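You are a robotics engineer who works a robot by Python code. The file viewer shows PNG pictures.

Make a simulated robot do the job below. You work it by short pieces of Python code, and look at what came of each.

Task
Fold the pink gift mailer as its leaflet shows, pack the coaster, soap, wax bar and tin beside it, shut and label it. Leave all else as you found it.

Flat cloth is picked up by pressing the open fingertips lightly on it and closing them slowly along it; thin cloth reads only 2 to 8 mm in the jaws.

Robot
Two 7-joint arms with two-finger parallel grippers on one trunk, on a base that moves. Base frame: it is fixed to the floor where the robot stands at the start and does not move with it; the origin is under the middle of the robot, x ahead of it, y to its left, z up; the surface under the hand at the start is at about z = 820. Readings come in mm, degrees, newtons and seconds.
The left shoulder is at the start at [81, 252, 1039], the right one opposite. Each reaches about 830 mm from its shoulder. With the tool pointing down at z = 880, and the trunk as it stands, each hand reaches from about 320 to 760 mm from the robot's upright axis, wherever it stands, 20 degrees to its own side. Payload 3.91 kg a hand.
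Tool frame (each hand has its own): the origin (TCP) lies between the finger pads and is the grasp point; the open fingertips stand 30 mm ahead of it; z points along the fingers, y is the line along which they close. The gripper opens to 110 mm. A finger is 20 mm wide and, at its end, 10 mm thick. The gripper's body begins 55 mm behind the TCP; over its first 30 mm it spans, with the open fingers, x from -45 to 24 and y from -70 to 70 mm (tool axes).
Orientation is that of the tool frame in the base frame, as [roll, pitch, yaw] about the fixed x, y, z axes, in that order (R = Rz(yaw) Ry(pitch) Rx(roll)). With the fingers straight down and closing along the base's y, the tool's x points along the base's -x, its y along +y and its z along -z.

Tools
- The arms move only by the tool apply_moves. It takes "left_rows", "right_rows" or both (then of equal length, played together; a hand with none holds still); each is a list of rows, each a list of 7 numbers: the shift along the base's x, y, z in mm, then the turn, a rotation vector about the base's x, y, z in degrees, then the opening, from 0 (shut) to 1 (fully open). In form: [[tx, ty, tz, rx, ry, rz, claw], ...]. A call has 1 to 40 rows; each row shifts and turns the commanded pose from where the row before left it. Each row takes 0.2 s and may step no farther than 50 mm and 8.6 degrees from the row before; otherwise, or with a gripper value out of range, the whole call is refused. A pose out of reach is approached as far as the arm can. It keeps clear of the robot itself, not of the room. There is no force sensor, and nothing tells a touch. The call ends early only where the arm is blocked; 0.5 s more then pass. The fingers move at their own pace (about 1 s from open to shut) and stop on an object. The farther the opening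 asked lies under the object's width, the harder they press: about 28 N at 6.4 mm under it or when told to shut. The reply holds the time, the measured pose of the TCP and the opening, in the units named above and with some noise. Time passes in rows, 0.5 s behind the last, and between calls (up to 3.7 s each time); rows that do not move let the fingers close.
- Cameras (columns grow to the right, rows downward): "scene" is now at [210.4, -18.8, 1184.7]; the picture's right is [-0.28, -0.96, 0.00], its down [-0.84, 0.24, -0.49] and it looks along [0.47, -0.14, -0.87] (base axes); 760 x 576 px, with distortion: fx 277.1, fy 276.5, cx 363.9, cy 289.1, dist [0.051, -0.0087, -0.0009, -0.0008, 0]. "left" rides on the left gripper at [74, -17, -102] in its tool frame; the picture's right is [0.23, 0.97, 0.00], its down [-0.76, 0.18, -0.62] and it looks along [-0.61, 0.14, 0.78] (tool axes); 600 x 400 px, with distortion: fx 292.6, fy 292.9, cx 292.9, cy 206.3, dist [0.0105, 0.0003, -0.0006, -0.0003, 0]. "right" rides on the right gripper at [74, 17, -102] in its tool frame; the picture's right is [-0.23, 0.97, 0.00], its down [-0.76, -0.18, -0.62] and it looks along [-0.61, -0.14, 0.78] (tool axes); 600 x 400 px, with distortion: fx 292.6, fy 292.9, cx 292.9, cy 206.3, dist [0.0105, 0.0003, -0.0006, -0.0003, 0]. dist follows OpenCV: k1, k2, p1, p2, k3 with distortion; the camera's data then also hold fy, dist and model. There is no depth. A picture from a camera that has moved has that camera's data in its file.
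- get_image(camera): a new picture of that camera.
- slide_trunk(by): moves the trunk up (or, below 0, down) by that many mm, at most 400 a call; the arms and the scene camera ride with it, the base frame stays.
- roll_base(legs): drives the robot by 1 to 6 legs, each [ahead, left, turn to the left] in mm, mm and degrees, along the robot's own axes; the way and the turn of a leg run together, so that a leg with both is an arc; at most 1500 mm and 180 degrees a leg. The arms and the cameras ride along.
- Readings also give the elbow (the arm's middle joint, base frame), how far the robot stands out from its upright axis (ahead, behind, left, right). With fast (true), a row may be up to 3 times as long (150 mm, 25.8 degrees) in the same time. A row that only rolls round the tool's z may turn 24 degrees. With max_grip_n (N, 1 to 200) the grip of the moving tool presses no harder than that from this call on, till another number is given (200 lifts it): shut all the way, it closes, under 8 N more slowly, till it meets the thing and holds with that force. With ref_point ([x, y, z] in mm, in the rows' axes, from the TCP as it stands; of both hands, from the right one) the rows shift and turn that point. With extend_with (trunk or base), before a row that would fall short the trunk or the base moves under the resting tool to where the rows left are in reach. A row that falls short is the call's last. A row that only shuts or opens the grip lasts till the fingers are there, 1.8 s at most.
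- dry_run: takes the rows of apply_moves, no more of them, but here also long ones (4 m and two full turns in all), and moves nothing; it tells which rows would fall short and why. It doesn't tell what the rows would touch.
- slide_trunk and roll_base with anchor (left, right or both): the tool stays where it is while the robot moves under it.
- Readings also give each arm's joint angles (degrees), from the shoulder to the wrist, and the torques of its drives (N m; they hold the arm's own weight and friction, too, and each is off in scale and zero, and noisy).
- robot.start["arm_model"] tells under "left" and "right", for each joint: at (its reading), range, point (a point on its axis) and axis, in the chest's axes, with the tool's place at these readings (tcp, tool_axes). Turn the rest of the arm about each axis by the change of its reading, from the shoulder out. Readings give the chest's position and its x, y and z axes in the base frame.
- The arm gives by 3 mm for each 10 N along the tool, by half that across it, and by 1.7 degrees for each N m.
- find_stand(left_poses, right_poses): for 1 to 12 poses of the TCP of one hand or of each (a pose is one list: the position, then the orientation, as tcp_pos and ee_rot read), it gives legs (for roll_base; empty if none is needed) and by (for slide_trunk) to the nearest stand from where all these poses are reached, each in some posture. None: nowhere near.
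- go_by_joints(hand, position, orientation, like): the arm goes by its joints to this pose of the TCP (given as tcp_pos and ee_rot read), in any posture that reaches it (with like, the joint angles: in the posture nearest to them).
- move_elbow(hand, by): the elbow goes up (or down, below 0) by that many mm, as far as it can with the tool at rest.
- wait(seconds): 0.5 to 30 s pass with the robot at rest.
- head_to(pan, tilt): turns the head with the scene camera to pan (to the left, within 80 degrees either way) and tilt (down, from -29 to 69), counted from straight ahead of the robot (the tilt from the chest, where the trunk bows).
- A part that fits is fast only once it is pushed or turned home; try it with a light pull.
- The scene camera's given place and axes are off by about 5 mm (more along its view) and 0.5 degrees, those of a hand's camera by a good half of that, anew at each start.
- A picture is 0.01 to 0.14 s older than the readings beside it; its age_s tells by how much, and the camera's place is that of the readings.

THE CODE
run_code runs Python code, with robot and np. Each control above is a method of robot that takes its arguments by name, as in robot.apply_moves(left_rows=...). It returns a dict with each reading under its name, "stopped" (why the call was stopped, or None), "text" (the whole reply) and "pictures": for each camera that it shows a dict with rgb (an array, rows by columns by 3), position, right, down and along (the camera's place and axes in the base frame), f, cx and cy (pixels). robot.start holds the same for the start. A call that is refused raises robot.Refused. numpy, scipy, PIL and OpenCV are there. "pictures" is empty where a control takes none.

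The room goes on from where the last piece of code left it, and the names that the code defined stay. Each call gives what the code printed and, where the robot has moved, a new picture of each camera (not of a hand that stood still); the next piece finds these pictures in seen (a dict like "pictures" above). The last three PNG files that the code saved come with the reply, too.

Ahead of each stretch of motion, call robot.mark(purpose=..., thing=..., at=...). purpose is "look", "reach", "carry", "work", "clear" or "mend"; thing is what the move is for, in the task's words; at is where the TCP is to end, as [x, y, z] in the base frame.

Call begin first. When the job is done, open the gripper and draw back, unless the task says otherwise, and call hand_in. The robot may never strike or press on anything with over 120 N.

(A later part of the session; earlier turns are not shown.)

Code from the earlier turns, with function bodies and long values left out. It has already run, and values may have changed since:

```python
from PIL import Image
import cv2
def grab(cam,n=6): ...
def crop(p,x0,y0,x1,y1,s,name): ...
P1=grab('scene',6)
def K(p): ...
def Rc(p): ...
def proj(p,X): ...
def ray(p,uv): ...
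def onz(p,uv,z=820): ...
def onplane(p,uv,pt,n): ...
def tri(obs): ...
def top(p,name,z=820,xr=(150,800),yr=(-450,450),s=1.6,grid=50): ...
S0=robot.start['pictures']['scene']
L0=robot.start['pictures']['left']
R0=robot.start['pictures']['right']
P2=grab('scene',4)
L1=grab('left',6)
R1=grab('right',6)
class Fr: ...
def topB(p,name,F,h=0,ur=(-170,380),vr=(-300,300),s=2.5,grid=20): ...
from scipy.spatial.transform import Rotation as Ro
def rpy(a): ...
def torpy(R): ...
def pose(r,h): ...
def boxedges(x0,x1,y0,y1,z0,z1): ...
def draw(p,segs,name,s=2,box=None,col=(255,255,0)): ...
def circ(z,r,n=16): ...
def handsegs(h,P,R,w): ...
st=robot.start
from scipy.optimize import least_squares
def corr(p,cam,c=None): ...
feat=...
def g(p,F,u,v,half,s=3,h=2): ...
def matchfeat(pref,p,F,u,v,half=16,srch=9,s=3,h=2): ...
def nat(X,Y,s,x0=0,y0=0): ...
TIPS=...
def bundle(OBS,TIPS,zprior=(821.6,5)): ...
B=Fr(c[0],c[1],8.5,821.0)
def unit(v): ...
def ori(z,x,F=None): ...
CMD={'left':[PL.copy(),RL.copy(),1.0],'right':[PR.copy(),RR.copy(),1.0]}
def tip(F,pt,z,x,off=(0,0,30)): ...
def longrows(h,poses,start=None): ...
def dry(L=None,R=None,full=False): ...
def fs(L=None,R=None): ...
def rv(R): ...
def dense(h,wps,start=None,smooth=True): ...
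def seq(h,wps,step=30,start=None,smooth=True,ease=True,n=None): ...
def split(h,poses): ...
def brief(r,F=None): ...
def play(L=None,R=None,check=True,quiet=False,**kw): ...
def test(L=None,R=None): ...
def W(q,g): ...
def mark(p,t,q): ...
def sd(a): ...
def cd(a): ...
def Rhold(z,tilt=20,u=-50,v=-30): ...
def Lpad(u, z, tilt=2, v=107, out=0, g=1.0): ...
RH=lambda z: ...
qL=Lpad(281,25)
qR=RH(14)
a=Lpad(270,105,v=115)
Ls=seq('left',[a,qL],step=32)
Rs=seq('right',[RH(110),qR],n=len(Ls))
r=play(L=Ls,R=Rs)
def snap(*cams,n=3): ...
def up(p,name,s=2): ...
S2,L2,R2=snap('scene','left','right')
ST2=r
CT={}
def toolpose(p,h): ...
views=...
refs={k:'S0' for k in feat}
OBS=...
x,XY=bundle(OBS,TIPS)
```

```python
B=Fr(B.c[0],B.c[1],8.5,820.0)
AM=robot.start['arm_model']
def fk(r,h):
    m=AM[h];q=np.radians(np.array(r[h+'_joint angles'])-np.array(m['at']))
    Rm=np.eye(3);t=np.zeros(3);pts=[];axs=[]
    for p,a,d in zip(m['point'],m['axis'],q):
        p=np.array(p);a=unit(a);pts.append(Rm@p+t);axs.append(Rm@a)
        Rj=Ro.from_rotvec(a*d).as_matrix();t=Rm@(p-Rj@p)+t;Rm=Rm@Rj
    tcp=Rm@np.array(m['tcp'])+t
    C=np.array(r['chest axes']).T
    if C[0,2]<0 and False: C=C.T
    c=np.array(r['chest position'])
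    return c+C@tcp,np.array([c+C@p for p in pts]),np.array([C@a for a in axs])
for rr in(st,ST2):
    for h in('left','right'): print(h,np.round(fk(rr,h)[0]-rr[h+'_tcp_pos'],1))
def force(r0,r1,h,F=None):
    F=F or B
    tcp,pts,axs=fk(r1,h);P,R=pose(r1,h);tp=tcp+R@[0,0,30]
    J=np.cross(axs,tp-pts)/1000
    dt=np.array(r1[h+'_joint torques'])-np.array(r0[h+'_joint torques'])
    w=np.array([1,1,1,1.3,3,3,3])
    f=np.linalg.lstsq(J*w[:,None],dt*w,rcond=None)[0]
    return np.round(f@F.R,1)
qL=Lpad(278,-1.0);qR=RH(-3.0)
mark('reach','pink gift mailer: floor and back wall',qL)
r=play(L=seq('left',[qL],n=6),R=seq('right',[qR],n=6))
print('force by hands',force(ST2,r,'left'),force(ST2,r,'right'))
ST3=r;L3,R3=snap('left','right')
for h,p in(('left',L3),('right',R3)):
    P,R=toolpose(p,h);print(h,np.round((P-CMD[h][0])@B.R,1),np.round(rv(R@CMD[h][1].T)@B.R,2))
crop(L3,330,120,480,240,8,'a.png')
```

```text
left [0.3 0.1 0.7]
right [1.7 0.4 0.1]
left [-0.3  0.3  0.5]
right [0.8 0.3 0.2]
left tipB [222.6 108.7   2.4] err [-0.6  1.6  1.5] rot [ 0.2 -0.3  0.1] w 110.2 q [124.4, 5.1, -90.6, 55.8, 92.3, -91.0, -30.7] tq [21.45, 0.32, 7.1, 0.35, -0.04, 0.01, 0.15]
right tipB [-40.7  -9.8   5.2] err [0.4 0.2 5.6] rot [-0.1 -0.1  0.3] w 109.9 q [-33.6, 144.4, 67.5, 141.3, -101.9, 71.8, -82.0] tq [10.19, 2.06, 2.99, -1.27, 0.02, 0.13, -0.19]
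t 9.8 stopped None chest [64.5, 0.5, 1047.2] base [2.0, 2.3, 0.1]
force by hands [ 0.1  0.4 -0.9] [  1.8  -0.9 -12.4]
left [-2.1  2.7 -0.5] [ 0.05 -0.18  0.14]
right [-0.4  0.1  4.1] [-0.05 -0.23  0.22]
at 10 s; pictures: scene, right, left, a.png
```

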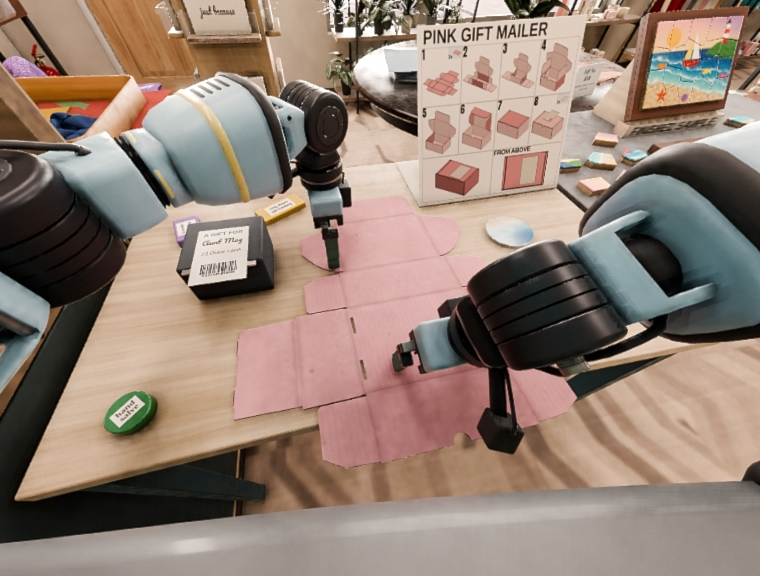

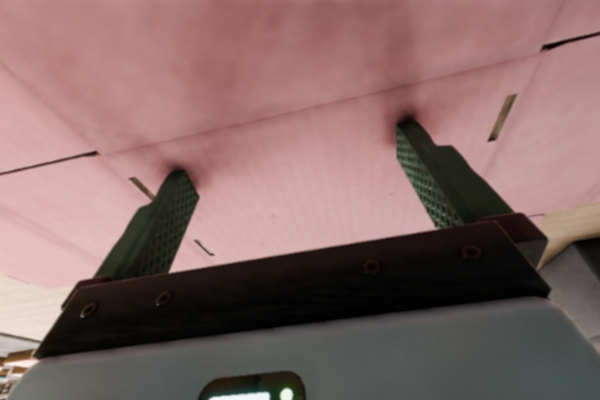

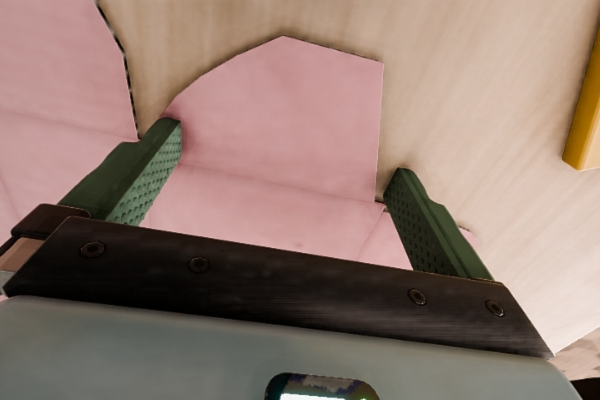

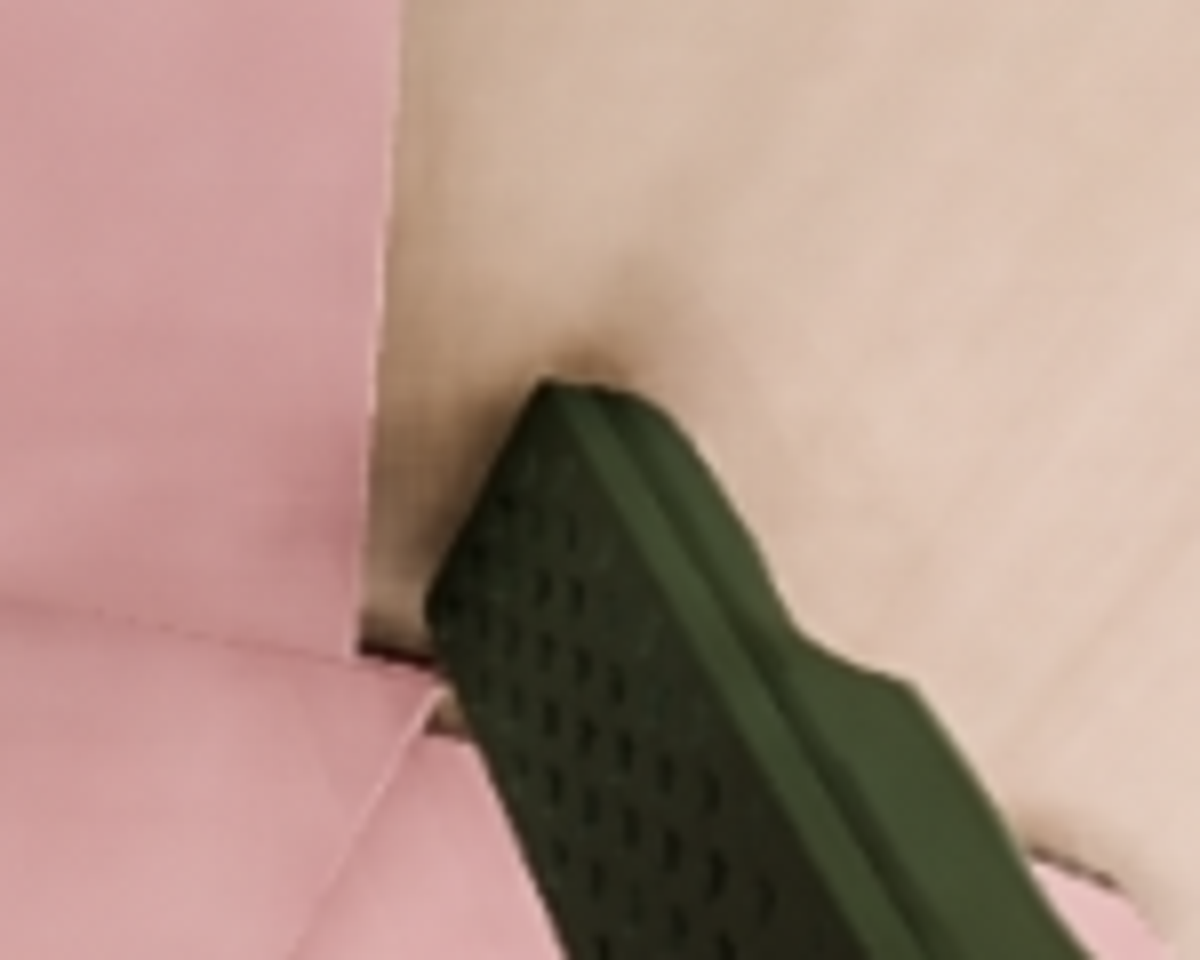

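```python
a=B.l(onz(L3,[nat(427,610,8,330,120),nat(545,380,8,330,120)],821));b=B.l(onz(L3,[nat(360,650,8,330,120),nat(400,20,8,330,120)],821.6));print(a,b)
ue=np.interp(a[0,1],b[:,1],b[:,0]);gap=a[0,0]-ue;print('gap',gap)
U0=278-gap-1.3
qL=Lpad(U0,-1.8)
mark('work','pink gift mailer: lift the back wall',qL)
r=play(L=[Lpad(277,-1.8),Lpad((277+U0)/2,-1.8),qL],R=[RH(-4.5)])
print('force by hands',force(ST3,r,'left'),force(ST2,r,'right'))
ST4=r;L4,=snap('left');crop(L4,330,120,480,240,8,'a.png')
```

```text
[[276.33769865 100.61999856   1.        ]
 [276.1068645  119.64767991   1.        ]] [[272.92492307  96.58375714   1.6       ]
 [256.94044184 140.17479539   1.6       ]]
gap 4.892832675852958
left tipB [217.9 107.9   1.5] err [0.8 0.7 1.4] rot [ 0.3 -0.6  0.3] w 110.2 q [124.4, 5.9, -90.5, 58.1, 92.0, -90.9, -29.1] tq [20.98, -0.86, 7.3, 1.76, 0.89, -0.42, 0.07]
right tipB [-40.9  -9.7   5.1] err [0.2 0.2 7. ] rot [ 0.  -0.1  0.4] w 109.9 q [-33.5, 144.4, 67.5, 141.4, -101.9, 71.8, -82.0] tq [8.83, 1.79, 1.64, -1.35, -0.04, -0.08, -0.12]
t 10.6 stopped None chest [64.8, 0.5, 1047.1] base [2.1, 2.3, 0.1]
force by hands [-4.6 -0.1  0.8] [  3.4  -0.3 -18.1]
at 11 s; pictures: scene, left, a.png
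```

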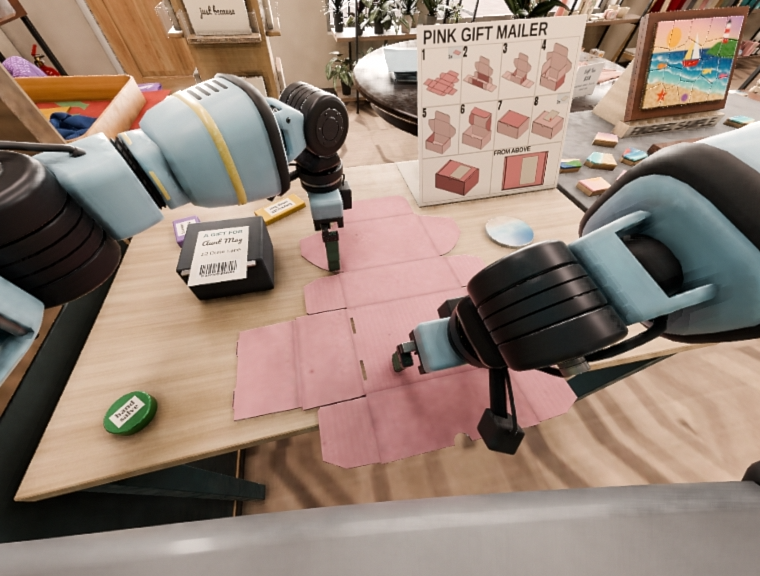

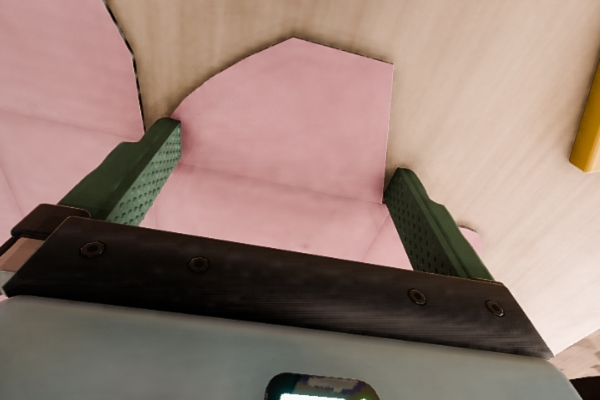

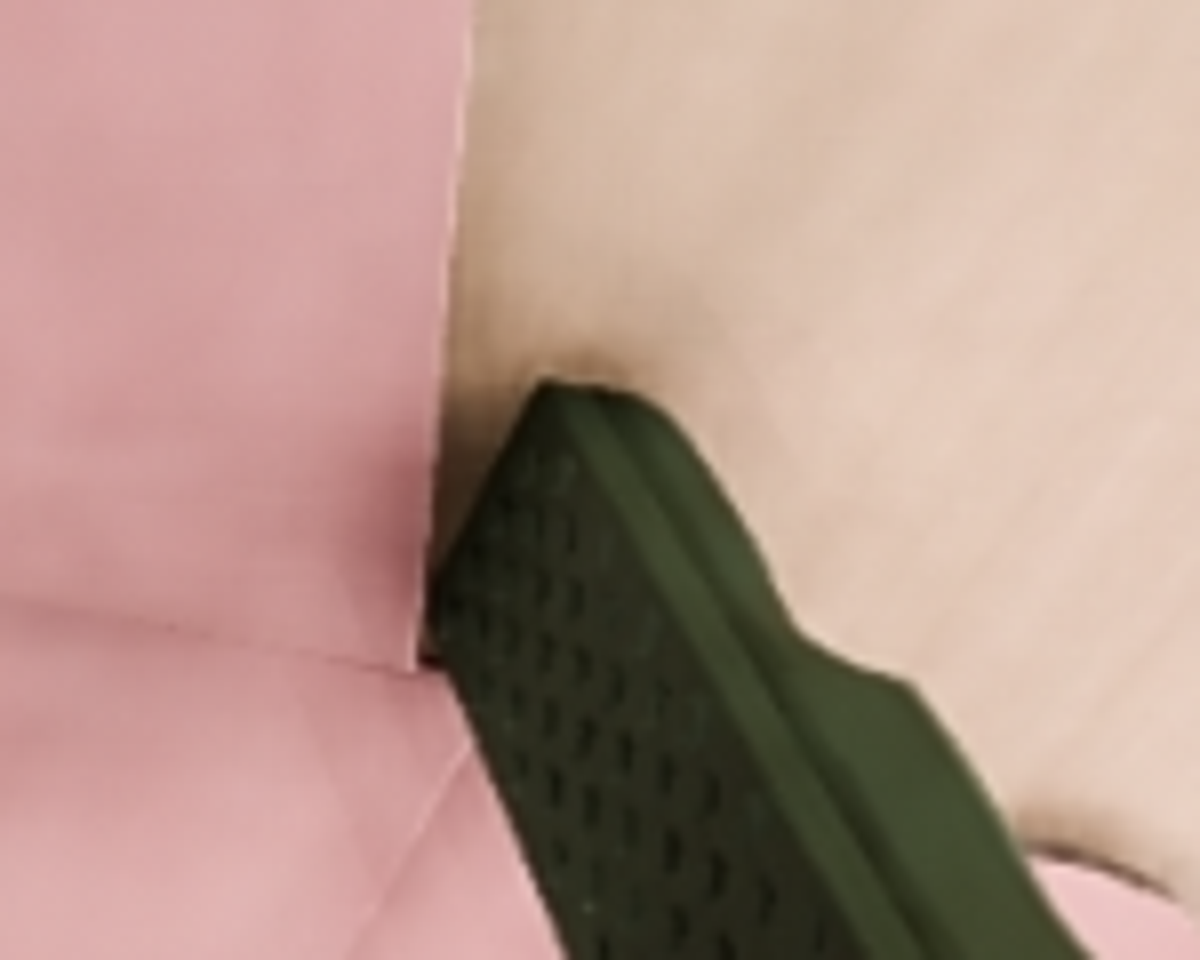

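```python
def Larc(phi,s,tilt=2,out=0,v=107,dz=0):
    c=U0-69-s
    return Lpad(69+c*cd(phi),-1.8+c*sd(phi)+dz,tilt=tilt,out=out,v=v)
Ls=[Larc(0.3,0.4),Larc(1,0.7),Larc(2.5,1.1),Larc(5,1.6),Larc(8,2.1),Larc(11,2.6),Larc(14,3.0)]
mark('work','pink gift mailer: raise the back wall',Ls[-1])
r=play(L=Ls)
print('force by hands',force(ST3,r,'left'),force(ST2,r,'right'))
S5,L5=snap('scene','left');crop(S5,260,150,500,350,5,'a.png')
```

```text
left tipB [211.7 110.2  49.7] err [3.3 3.  1.3] rot [ 0.3 -1.   0.6] w 110.2 q [128.6, 6.5, -89.2, 60.2, 94.4, -94.3, -27.0] tq [20.0, -3.43, 7.68, 2.72, 1.96, -0.53, -0.1]
right tipB [-41.2  -9.6   5.1] err [-0.   0.3  7. ] rot [ 0.  -0.   0.5] w 109.9 q [-33.7, 144.4, 67.2, 141.3, -102.2, 71.6, -82.2] tq [8.88, 1.65, 2.2, -1.88, 0.01, 0.03, -0.01]
t 12.4 stopped None chest [64.5, 0.6, 1048.8] base [2.0, 2.3, 0.1]
force by hands [-9.1 -2.  -0.1] [  3.6  -0.6 -17.2]
at 12 s; pictures: scene, left, a.png
```

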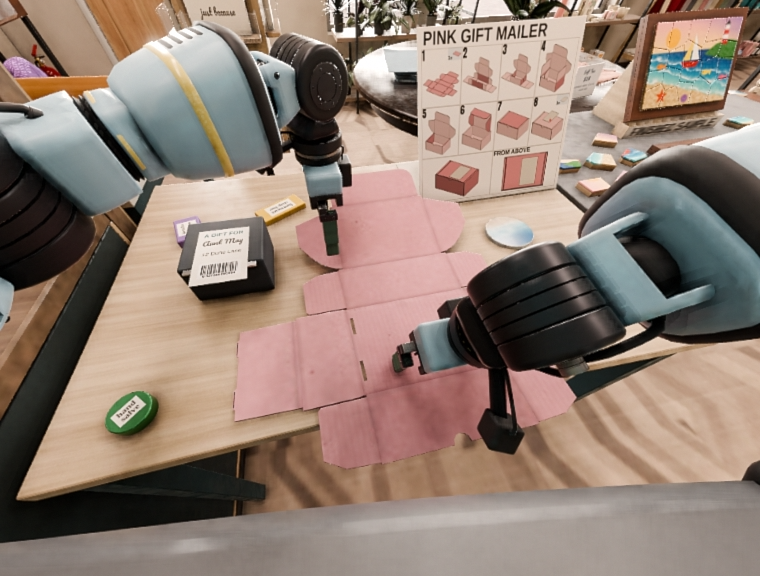

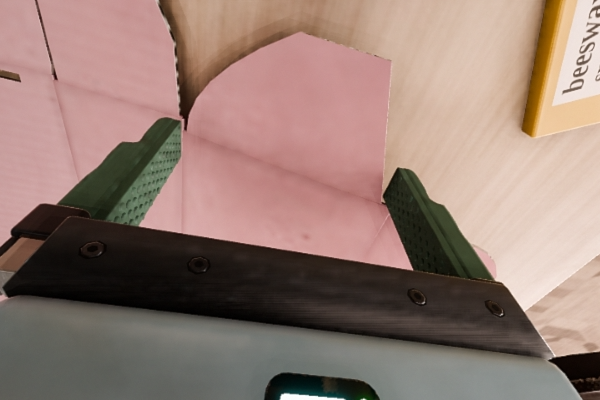

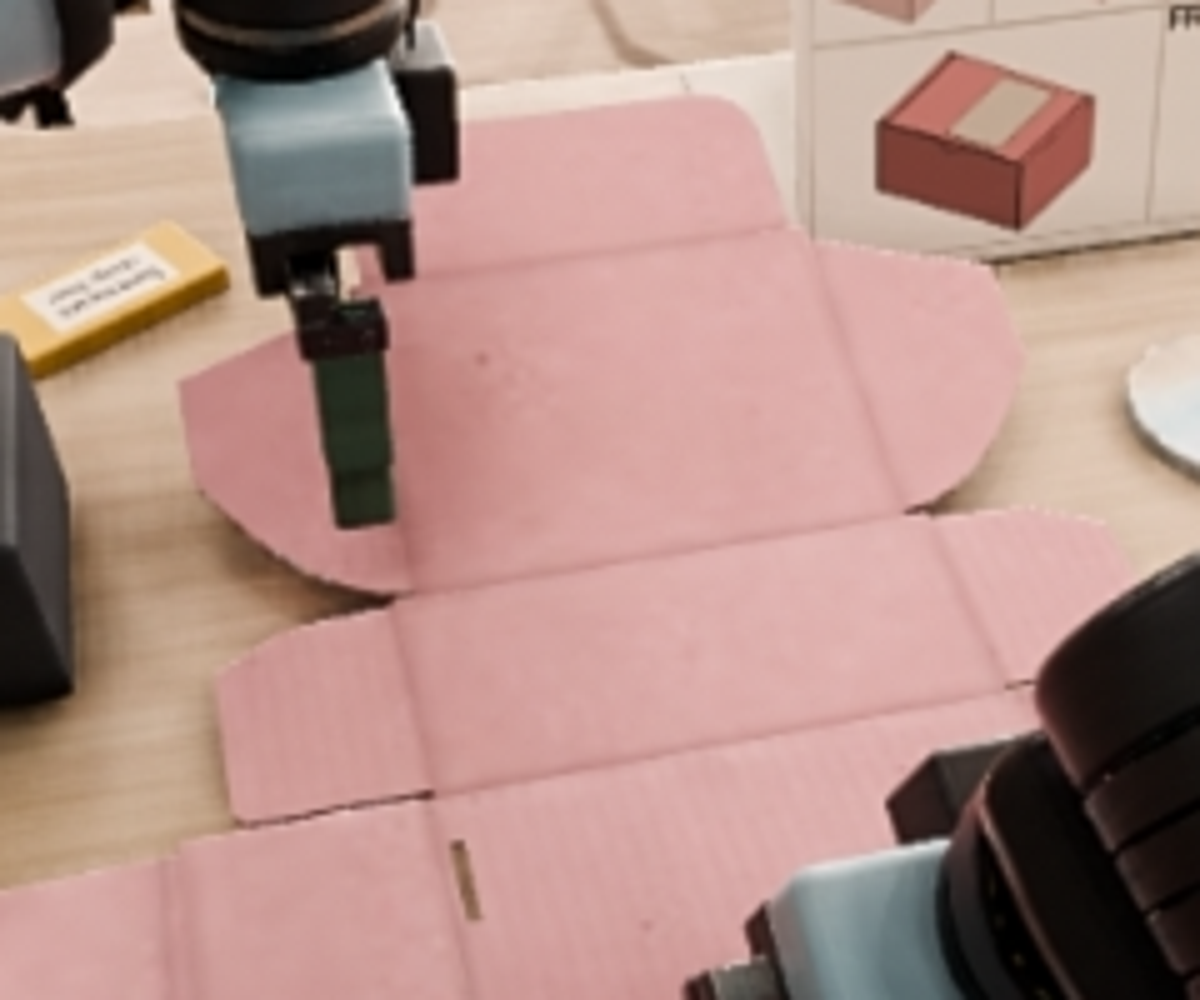

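```python
def Tm(R=np.eye(3),t=(0,0,0)): M=np.eye(4);M[:3,:3]=R;M[:3,3]=t;return M
def Rz(a): return Ro.from_euler('z',a,degrees=True).as_matrix()
def Ry(a): return Ro.from_euler('y',a,degrees=True).as_matrix()
def Rx(a): return Ro.from_euler('x',a,degrees=True).as_matrix()
# each panel: x away from its crease, y along the crease, z = inner side
def symm(pts): return pts+[(x,-y) for x,y in pts[::-1]]
wing=[(0,2),(8,3),(24,10),(45,26),(69,57.5),(69,101),(0,125.5)]
ear=[(0,3),(61,3),(64,6),(64,60),(41,72.5),(0,75)]
PAN={'base':(None,None,0,[(-69.3,-101),(69.3,-101),(69.3,101),(-69.3,101)]),
'front':('base',(-69.3,0),180,symm([(0,100),(78.5,100),(78.5,10),(72,8),(68,0)])),
'back':('base',(69.3,0),0,symm([(0,100),(78.5,100)])),
'lid':('back',(78.5,0),0,symm([(0,92),(133,92)])),
'tuck':('lid',(133,0),0,symm([(0,87),(50,87),(64,81),(70,67)])),
'wL':('lid',(0,92),90,[(x,-y) for x,y in wing]),'wR':('lid',(0,-92),-90,wing),
'eBL':('back',(0,100),90,[(x,-y) for x,y in ear]),'eBR':('back',(0,-100),-90,ear),
'eFR':('front',(0,100),90,[(x,-y) for x,y in ear]),'eFL':('front',(0,-100),-90,ear)}
for s_,sg in(('L',1),('R',-1)):
    PAN['o'+s_]=('base',(0,sg*101),sg*90,symm([(0,70),(80.5,70)]))
    PAN['s'+s_]=('o'+s_,(80.5,0),0,symm([(0,66.5),(6,66.5)]))
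    PAN['i'+s_]=('s'+s_,(6,0),0,symm([(0,66.5),(77,63.5),(77,49),(80,46),(80,26),(77,23)]))
ANG={k:0.0 for k in PAN if k!='base'};ANG.update(du=0,dv=0,dth=0)
def frames(A,F=None):
    F=F or B
    T={'base':Tm(F.R,F.c)@Tm(Rz(A['dth']),(A['du'],A['dv'],1.6))}
    for k,(par,o,yaw,_) in PAN.items():
        if par: T[k]=T[par]@Tm(Rz(yaw),(*o,0))@Tm(Ry(-A[k]))
    return T
def pp(T,k,xy): xy=np.atleast_2d(np.array(xy,float));return (np.c_[xy,np.zeros(len(xy)),np.ones(len(xy))]@T[k].T)[:,:3]
def modelsegs(A,F=None):
    T=frames(A,F);s=[]
    for k,v in PAN.items():
        P=pp(T,k,v[3]);s+=list(zip(P,np.roll(P,-1,0)))
    return s
def fit(obs,keys,A0=None,F=None,prior=40):
    A=dict(A0 or ANG);x0=np.array([A[k] for k in keys],float)
    def res(x):
        A.update(zip(keys,x));T=frames(A,F)
        return np.r_[np.concatenate([proj(p,pp(T,k,xy))[0]-uv for p,k,xy,uv in obs]),(x-x0)/prior]
    s=least_squares(res,x0,loss='soft_l1');res(s.x)
    print({k:round(float(A[k]),1) for k in keys},'res',np.round(s.fun[:2*len(obs)].reshape(-1,2),1).tolist());return A
n5=lambda X,Y: nat(X,Y,5,260,150)
obs=[(S5,'wL',(69,-101),n5(180,383)),(S5,'wR',(69,101),n5(990,266)),(S5,'lid',(133,-87),n5(785,229)),(S5,'lid',(0,-92),n5(905,512)),(S5,'eBL',(64,-60),n5(216,679)),(S5,'back',(0,100),n5(435,795)),(S5,'tuck',(70,-67),n5(705,96)),
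(L5,'wL',(69,-101),(391,60)),(L5,'wL',(69,-57.5),(303,32)),(L5,'lid',(0,92),(185,131)),(L5,'back',(0,100),(56,80)),(L5,'lid',(125.5,92),(382,203))]
A=fit(obs,['back','lid','tuck','wL','wR','du','dv','dth'])
draw(S5,modelsegs(A),'a.png',s=3,box=(200,140,600,480));draw(L5,modelsegs(A),'b.png',s=2)
```

```text
{'back': 9.4, 'lid': 6.8, 'tuck': 6.3, 'wL': -5.5, 'wR': 4.5, 'du': 0.1, 'dv': 2.4, 'dth': 0.6} res [[-0.6, 3.3], [-1.0, -0.3], [-0.4, 1.2], [-1.7, 1.1], [-1.4, 0.0], [-1.2, 1.3], [-2.1, -0.3], [0.5, 0.4], [-0.4, 0.2], [-0.3, 0.1], [1.7, 0.2], [-1.4, 0.3]]
at 12 s; pictures: a.png, b.png
```

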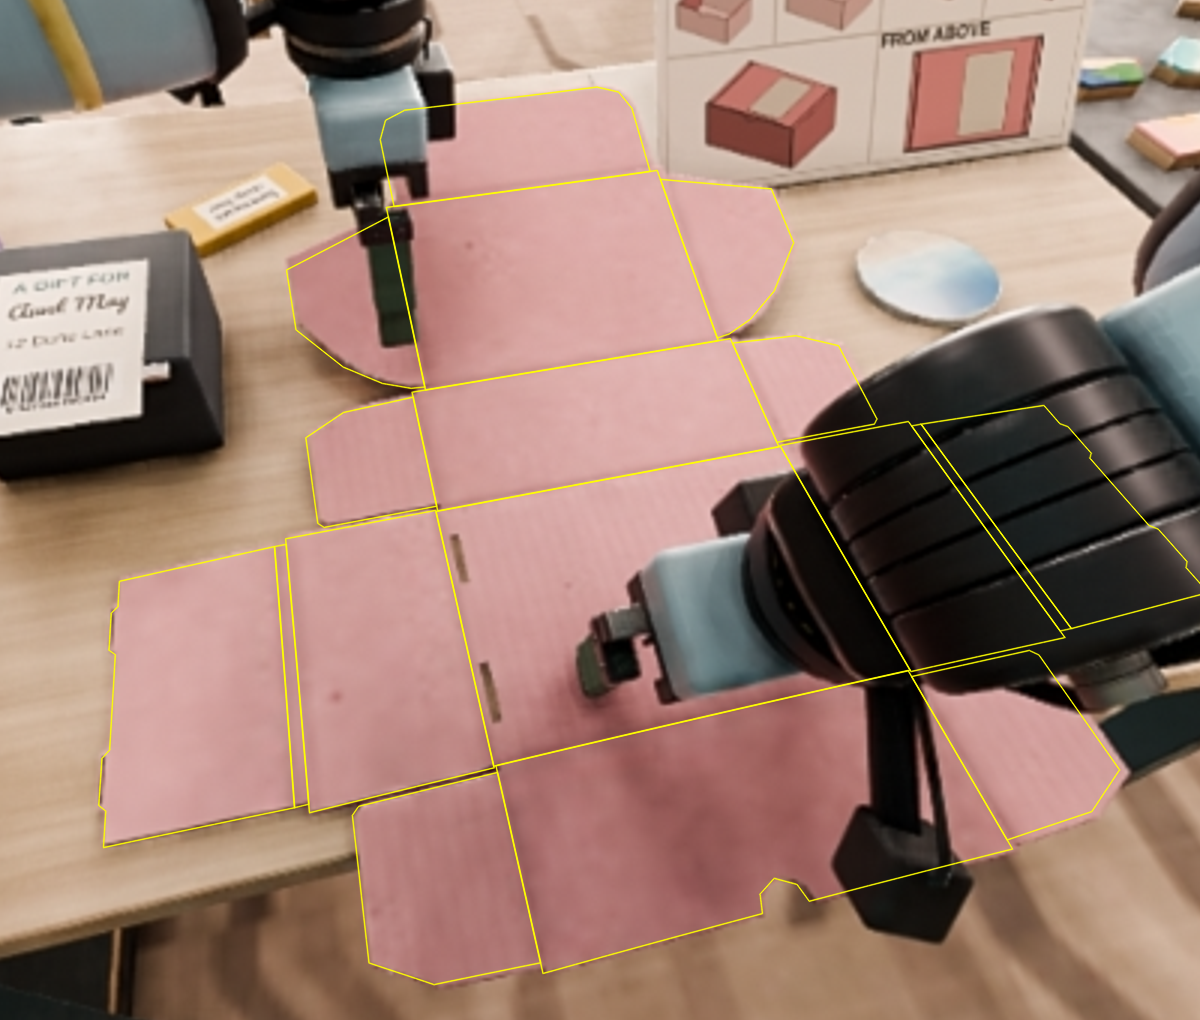

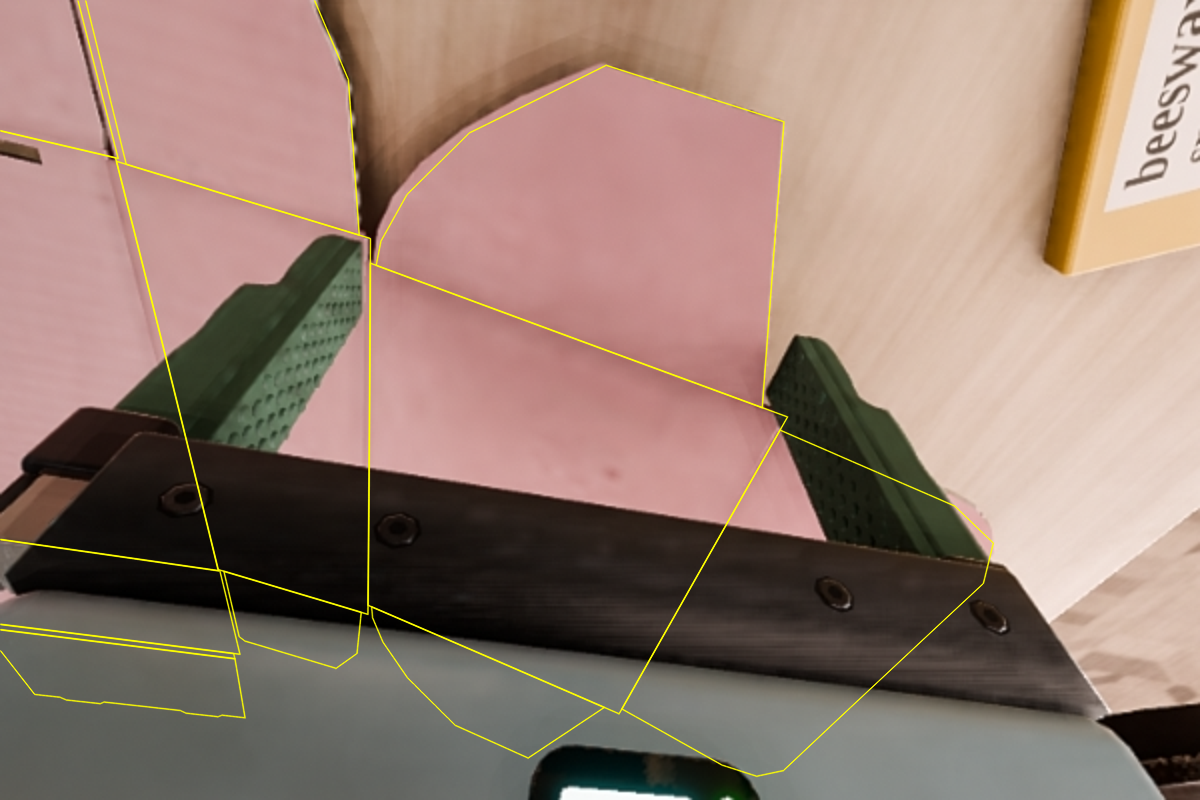

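```python
ph=[17,21,26,31,37,43,49,55,61,67,73,79,84,88,90]
s_=np.interp(ph,[14,45,52,70,90],[3,2.5,3.5,14,16]);ti=np.interp(ph,[14,24,50,68,90],[2,4,20,18,0]);ou=np.interp(ph,[14,45,90],[0,0,20])
Ls=[Larc(a,b,tilt=c,out=d,v=108+d*0.2) for a,b,c,d in zip(ph,s_,ti,ou)]
test(L=Ls)
```

```text
15 every row is in reach
at 12 s; pictures: scene
```

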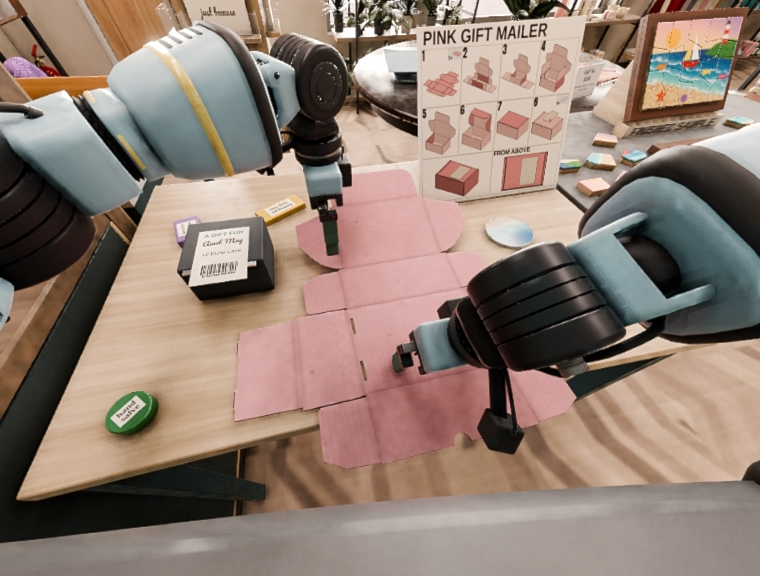

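```python
mark('work','pink gift mailer: raise the back wall',Ls[-1])
r=play(L=Ls)
print('force by hands',force(ST3,r,'left'),force(ST2,r,'right'))
S6,L6,R6=snap('scene','left','right')
A=dict(ANG);A.update(back=85,lid=8,dth=0.6)
draw(S6,modelsegs(A),'a.png',s=3,box=(150,0,650,480));draw(L6,modelsegs(A),'b.png',s=2)
```

```text
left tipB [ 15.1 112.3 184.3] err [ 1.1  0.3 -0.7] rot [-0.   0.1  0.1] w 110.2 q [143.0, 27.3, -79.8, 111.5, 111.2, -80.9, 6.4] tq [15.23, -0.29, 8.34, -2.22, 0.02, 0.43, 0.06]
right tipB [-41.2  -9.6   5.1] err [-0.1  0.3  7. ] rot [ 0.  -0.1  0.6] w 109.9 q [-33.3, 144.3, 67.6, 141.4, -101.6, 71.8, -82.4] tq [8.77, 2.66, 2.11, -1.31, 0.22, 0.15, 0.08]
t 16.2 stopped None chest [63.1, 0.2, 1046.3] base [2.0, 2.3, 0.1]
force by hands [ 2.1 -4.9 -5.4] [  2.2  -0.8 -16.9]
at 16 s; pictures: scene, left, a.png, b.png
```

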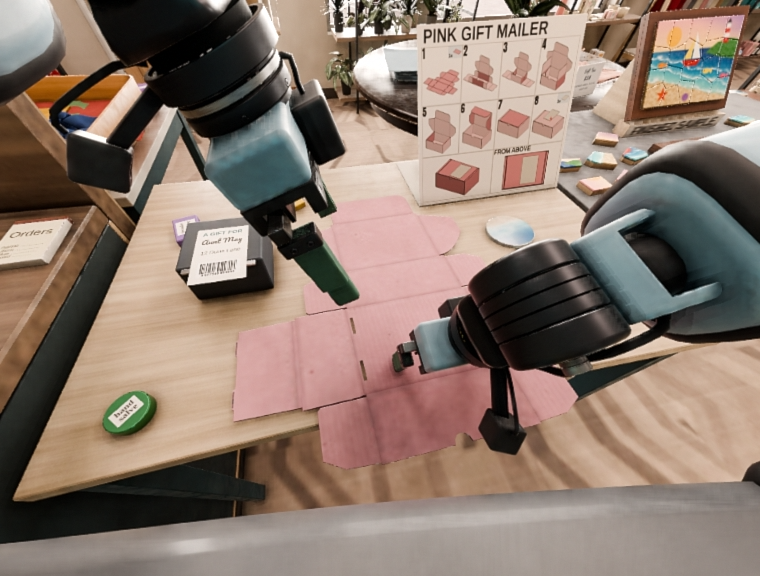

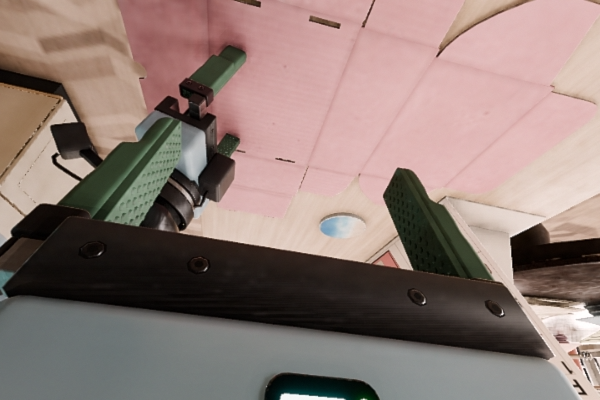

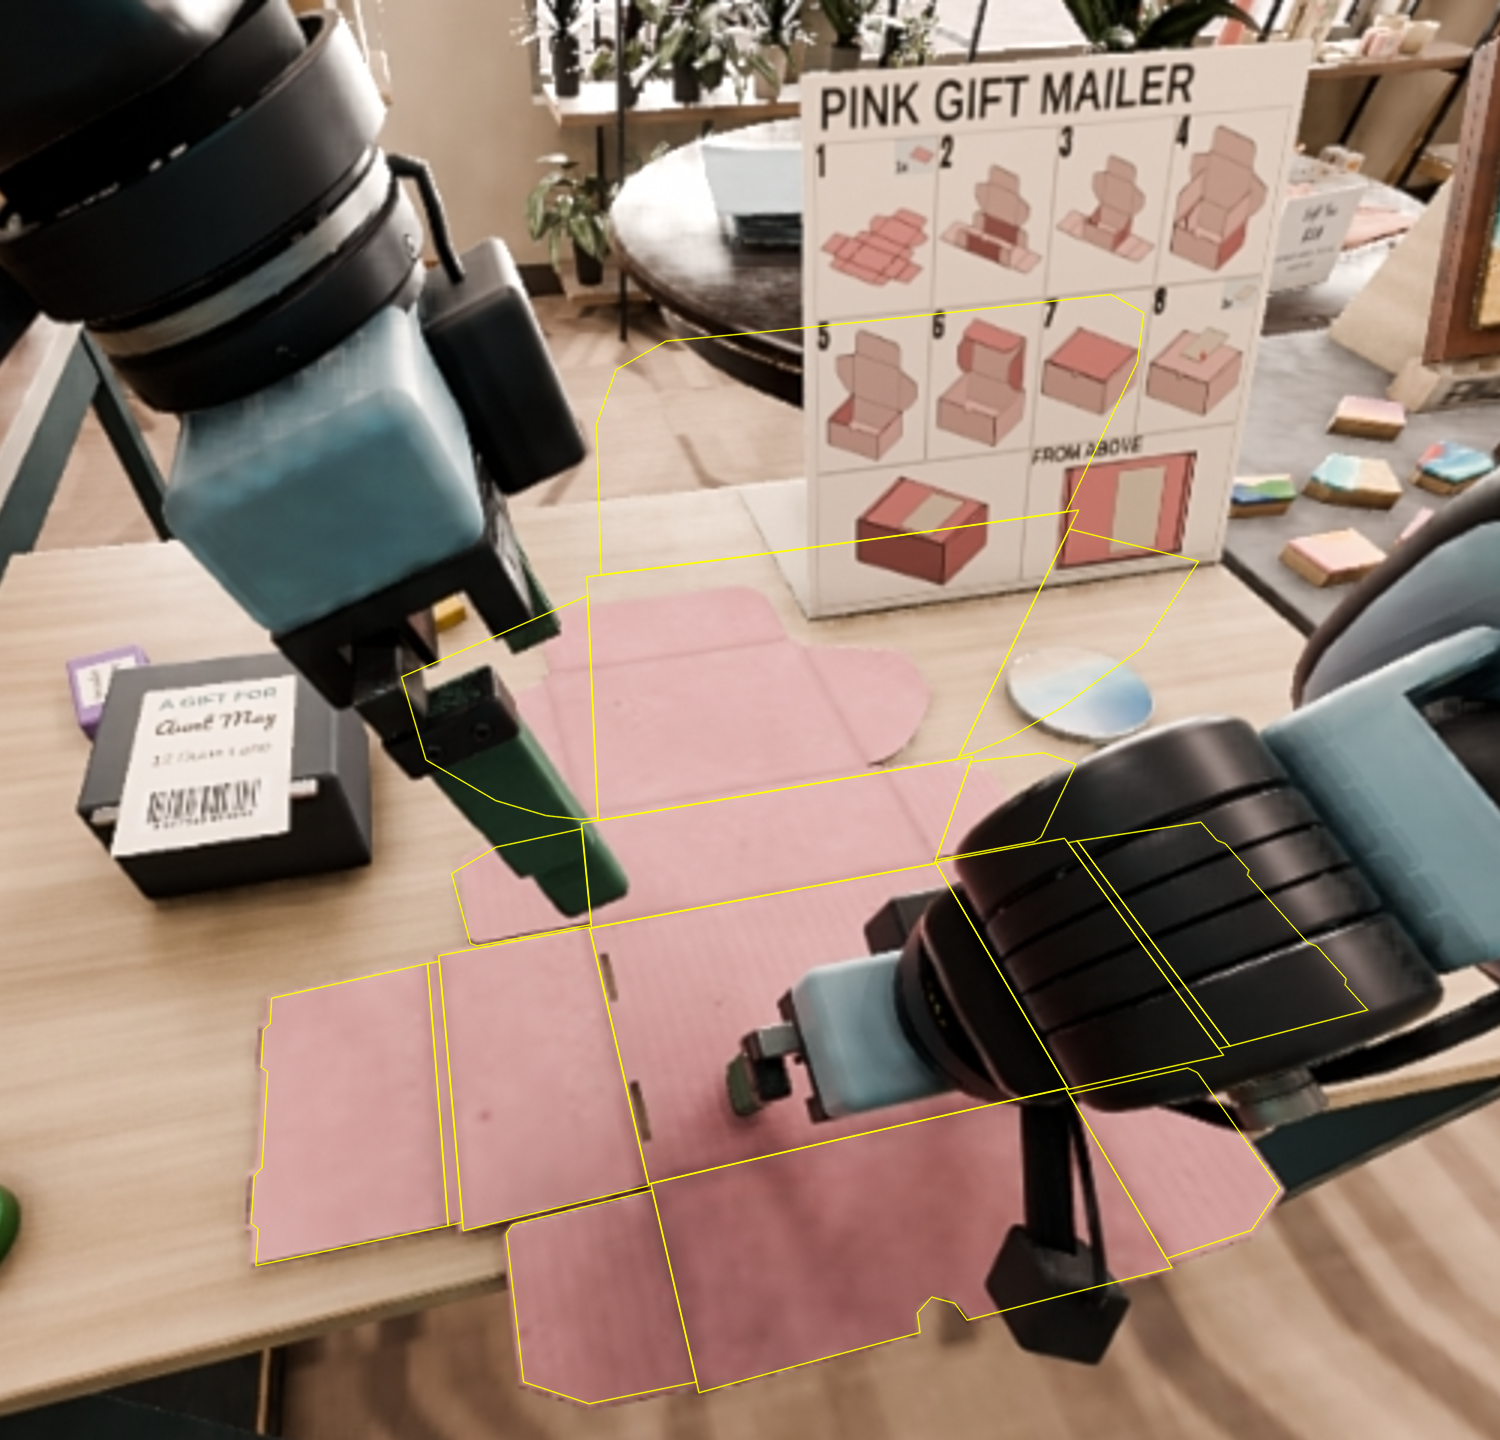

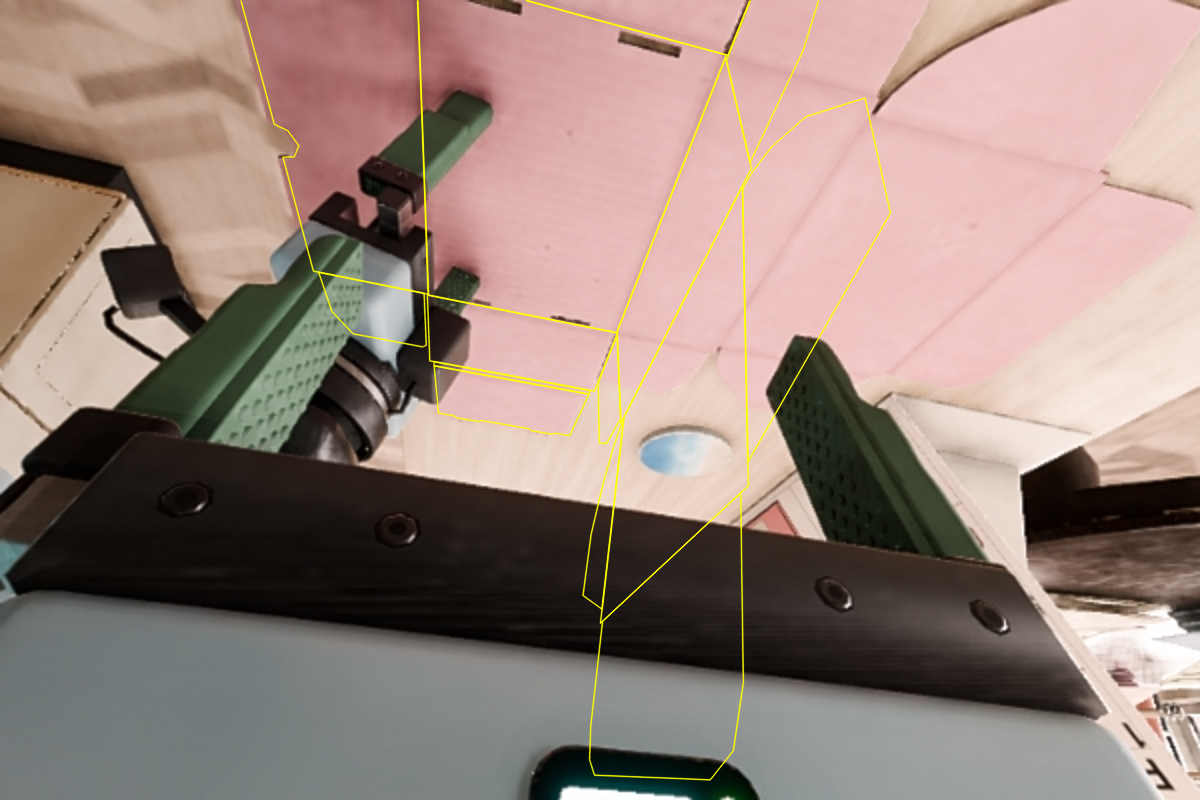

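```python
# simple clearance model: hand as boxes (tool frame), things as point clouds
def handboxes(h,g):
    w=55*g;cy=-17 if h=='left' else 17
    b={'rail':(-24,24,-68,68,-76,-55),'body':(-27,25,-66,66,-102,-72),'plug':(-45,-22,-22,22,-112,-68),'neck':(-42,42,-42,42,-160,-100),'wrist':(-55,55,-55,55,-240,-150),
       'cam':(55,102,cy-24,cy+24,-132,-84),'bracket':(30,75,cy-14,cy+14,-138,-105)}
    for n,sg in(('f+',1),('f-',-1)):
        y=sorted([sg*w,sg*(w+10)]);b[n+'tip']=(-10,10,y[0],y[1],5,30)
        y=sorted([sg*w,sg*(w+16)]);b[n]=(-11,11,y[0],y[1],-58,5)
    return b
def polypts(poly,d=5):
    poly=np.array(poly,np.float32);out=[]
    for a,b in zip(poly,np.roll(poly,-1,0)): out+=list(np.linspace(a,b,max(2,int(np.linalg.norm(b-a)/2.5))))
    lo,hi=poly.min(0),poly.max(0)
    for x in np.arange(lo[0]+d/2,hi[0],d):
        for y in np.arange(lo[1]+d/2,hi[1],d):
            if cv2.pointPolygonTest(poly,(float(x),float(y)),False)>0: out.append((x,y))
    return np.array(out)
PP={k:polypts(v[3]) for k,v in PAN.items()}
def boxpts(x0,x1,y0,y1,z0,z1,d=8):
    X,Y,Z=np.meshgrid(*[np.linspace(a,b,max(2,int(abs(b-a)/d)+1)) for a,b in((x0,x1),(y0,y1),(z0,z1))]);P=np.c_[X.ravel(),Y.ravel(),Z.ravel()]
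    m=(np.isclose(P,[x0,y0,z0])|np.isclose(P,[x1,y1,z1])).any(1);return P[m]
TB=Fr(B.c[0],B.c[1],8.5,820.0)  # table frame, stays
ENV={'disp':TB.w(boxpts(131,275,212,325,0,82)),'label':TB.w(boxpts(97,140,232,312,76,80)),
     'leaflet':TB.w([(297+z*0.25,v,z) for z in range(0,300,10) for v in range(-400,-98,10)])}
def handcloud(h,q):
    return np.vstack([boxpts(*b,d=10) for b in handboxes(h,q[2]).values()])@q[1].T+q[0]
def clear(h,q,A=None,other=None,skip=(),env=True,F=None):
    C={}
    if A is not None:
        T=frames(A,F);C.update({k:pp(T,k,PP[k]) for k in PAN})
    if env: C.update(ENV)
    if other is not None: C['other']=handcloud('left' if h=='right' else 'right',other)
    out=[]
    for n,b in handboxes(h,q[2]).items():
        lo=np.array(b[0::2]);hi=np.array(b[1::2])
        zc=(np.array([[x,y,z] for x in b[:2] for y in b[2:4] for z in b[4:]])@q[1].T+q[0])[:,2].min()-820
        if (n,'table') not in skip and n not in skip: out.append((round(float(zc),1),n,'table'))
        for k,P in C.items():
            if (n,k) in skip or k in skip or n in skip: continue
            X=(P-q[0])@q[1];d=np.maximum(lo-X,X-hi);dd=np.where((d<0).all(1),d.max(1),np.linalg.norm(np.maximum(d,0),axis=1))
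            out.append((round(float(dd.min()),1),n,k))
    return sorted(out)
def Rlift(psi,lean,tilt):
    # far finger (+y) along blank direction psi; lean outward about tool y; undercut tilt about v
    R0_=ori((0,0,-1),(0,1,0))
    return B.R@Ry(tilt)@Rz(psi)@Rx(-lean)@R0_
print(Rlift(0,20,0).T@B.R[:,1],B.R.T@Rlift(0,20,0)[:,2],B.R.T@Rlift(0,0,10)[:,2],B.R.T@Rlift(20,0,0)[:,1])
E1=np.array([271.8,99.0]);ED=unit([-24.5,69])   # wing edge point and direction, blank flat
def edgept(t,phi,s=0):
    e=E1+ED*t;c=e[0]-69.3-s;return B.w([69.3+c*cd(phi),e[1],c*sd(phi)])
def liftpose(phi,s,psi,lean,tilt,fp,t,off=np.zeros(3)):
    R=Rlift(psi,lean,tilt);return (edgept(t,phi,s)-R@np.array(fp,float)+B.R@off,R,1.0)
I_=(-10,55,30);LEAN=24;C_=(10,55,30-20*np.tan(np.radians(LEAN)));tC=20/cd(LEAN)
plan=[(0.8,2.0,10,0,2.5,I_,0),(2.5,2.5,10,3,2.5,I_,0),(4.5,2.8,10,11,2.5,I_,0),(6.5,3,10,18,2.5,I_,0),(8.5,3,12,LEAN,2.5,I_,0),(10.5,3,19.5,LEAN,2.5,I_,0),(12.5,3,26,LEAN,3,C_,tC),(15,3,28,18,4,C_,tC),(17,3,28,12,5,C_,tC)]
for p_ in plan:
    q=liftpose(*p_);A=dict(ANG);A['back']=p_[0]
    print(p_[:5],np.round(B.l(q[0]),1),clear('left',q,A,other=CMD['right'],skip=('f+tip','f+'))[:3])
test(L=[liftpose(0,-6,10,0,2.5,I_,0)]+[liftpose(*p_) for p_ in plan])
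```

```text
[ 9.39692621e-01 -1.00718543e-17 -3.42020143e-01] [-1.38044314e-18 -3.42020143e-01 -9.39692621e-01] [-1.73648178e-01  1.83572347e-19 -9.84807753e-01] [0.93969262 0.34202014 0.        ]
(0.8, 2.0, 10, 0, 2.5) [215.2  99.3  35.2] [(4.7, 'f-tip', 'lid'), (4.8, 'f-tip', 'wL'), (5.4, 'f-tip', 'back')]
(2.5, 2.5, 10, 3, 2.5) [214.3 100.8  40.6] [(7.2, 'f-tip', 'wL'), (7.4, 'f-tip', 'lid'), (8.0, 'f-tip', 'back')]
(4.5, 2.8, 10, 11, 2.5) [212.8 104.8  45.7] [(8.4, 'f-tip', 'wL'), (9.4, 'f-tip', 'back'), (9.4, 'f-tip', 'lid')]
(6.5, 3, 10, 18, 2.5) [211.3 107.9  50.5] [(9.9, 'f-tip', 'wL'), (11.2, 'f-tip', 'back'), (11.3, 'f-tip', 'lid')]
(8.5, 3, 12, 24, 2.5) [209.4 108.4  55.3] [(9.9, 'cam', 'disp'), (11.8, 'f-tip', 'wL'), (11.9, 'f-tip', 'lid')]
(10.5, 3, 19.5, 24, 2.5) [207.6 100.8  62.2] [(15.2, 'f-tip', 'lid'), (17.3, 'cam', 'disp'), (17.5, 'f-tip', 'back')]
(12.5, 3, 26, 24, 3) [209.   95.   67.5] [(16.8, 'f-tip', 'lid'), (20.9, 'f-tip', 'back'), (23.3, 'cam', 'disp')]
(15, 3, 28, 18, 4) [209.5  91.2  76.1] [(21.8, 'f-tip', 'lid'), (27.1, 'f-tip', 'back'), (34.2, 'f-tip', 'wL')]
(17, 3, 28, 12, 5) [209.2  89.   82.8] [(26.5, 'f-tip', 'lid'), (32.3, 'f-tip', 'back'), (36.8, 'f-tip', 'wL')]
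10 every row is in reach
at 16 s; pictures: scene
```

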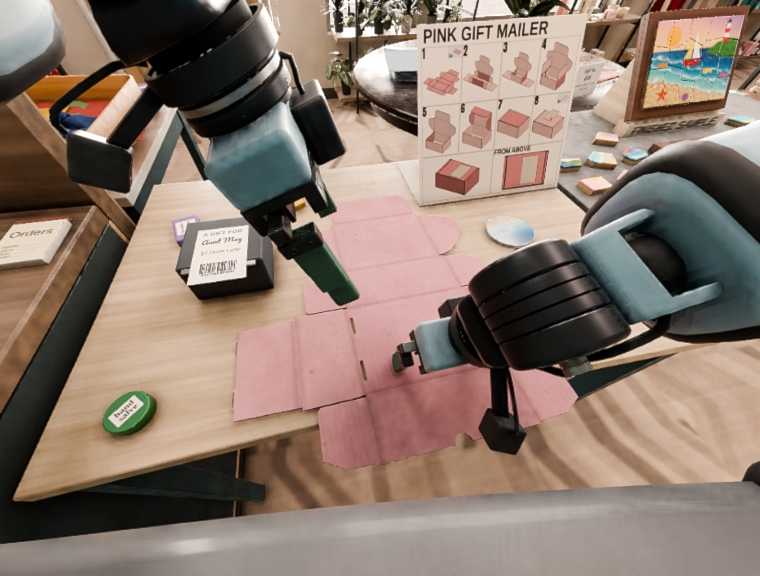

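```python
q0=liftpose(0,-5,10,0,2.5,I_,0,off=np.array([0,0,-2.8]))
qa=liftpose(0,-5,10,5,2.5,I_,0,off=np.array([-15,0,95]));qb=liftpose(0,-5,10,0,2.5,I_,0,off=np.array([0,0,14]))
mark('mend','pink gift mailer: back wall slipped, take its edge again',q0)
Ls=seq('left',[qa,qb],step=36);Ls+=seq('left',[q0],start=Ls[-1],n=4)
print(min(clear('left',q,ANG,other=CMD['right'],skip=('f+tip','f-tip'))[0] for q in Ls))
r=play(L=Ls);ST7=r
print('force by hands',force(ST3,r,'left'),force(ST2,r,'right'))
L7,=snap('left');crop(L7,330,120,480,240,8,'a.png')
P,R=toolpose(L7,'left');print(np.round((P-CMD['left'][0])@B.R,1))
```

```text
(21.4, 'f+', 'lid')
left tipB [219.7 100.6   2. ] err [-1.5  1.2  2.4] rot [ 0.  -0.5 -0.1] w 109.6 q [127.3, 3.0, -97.2, 53.5, 98.9, -87.8, -21.6] tq [19.94, 0.38, 6.06, -0.33, 0.0, 0.4, 0.05]
right tipB [-41.2  -9.6   5.2] err [-0.1  0.3  7.1] rot [ 0.  -0.1  0.6] w 109.9 q [-34.4, 144.2, 68.0, 141.3, -102.4, 72.3, -82.4] tq [8.65, 1.94, 1.89, -1.44, 0.02, 0.0, 0.03]
t 19.6 stopped None chest [63.2, 0.3, 1049.5] base [2.0, 2.3, 0.1]
force by hands [ 1.4 -0.9 -3.5] [  3.2  -0.4 -17.8]
[-1.4  1.7  1.2]
at 20 s; pictures: scene, left, a.png
```

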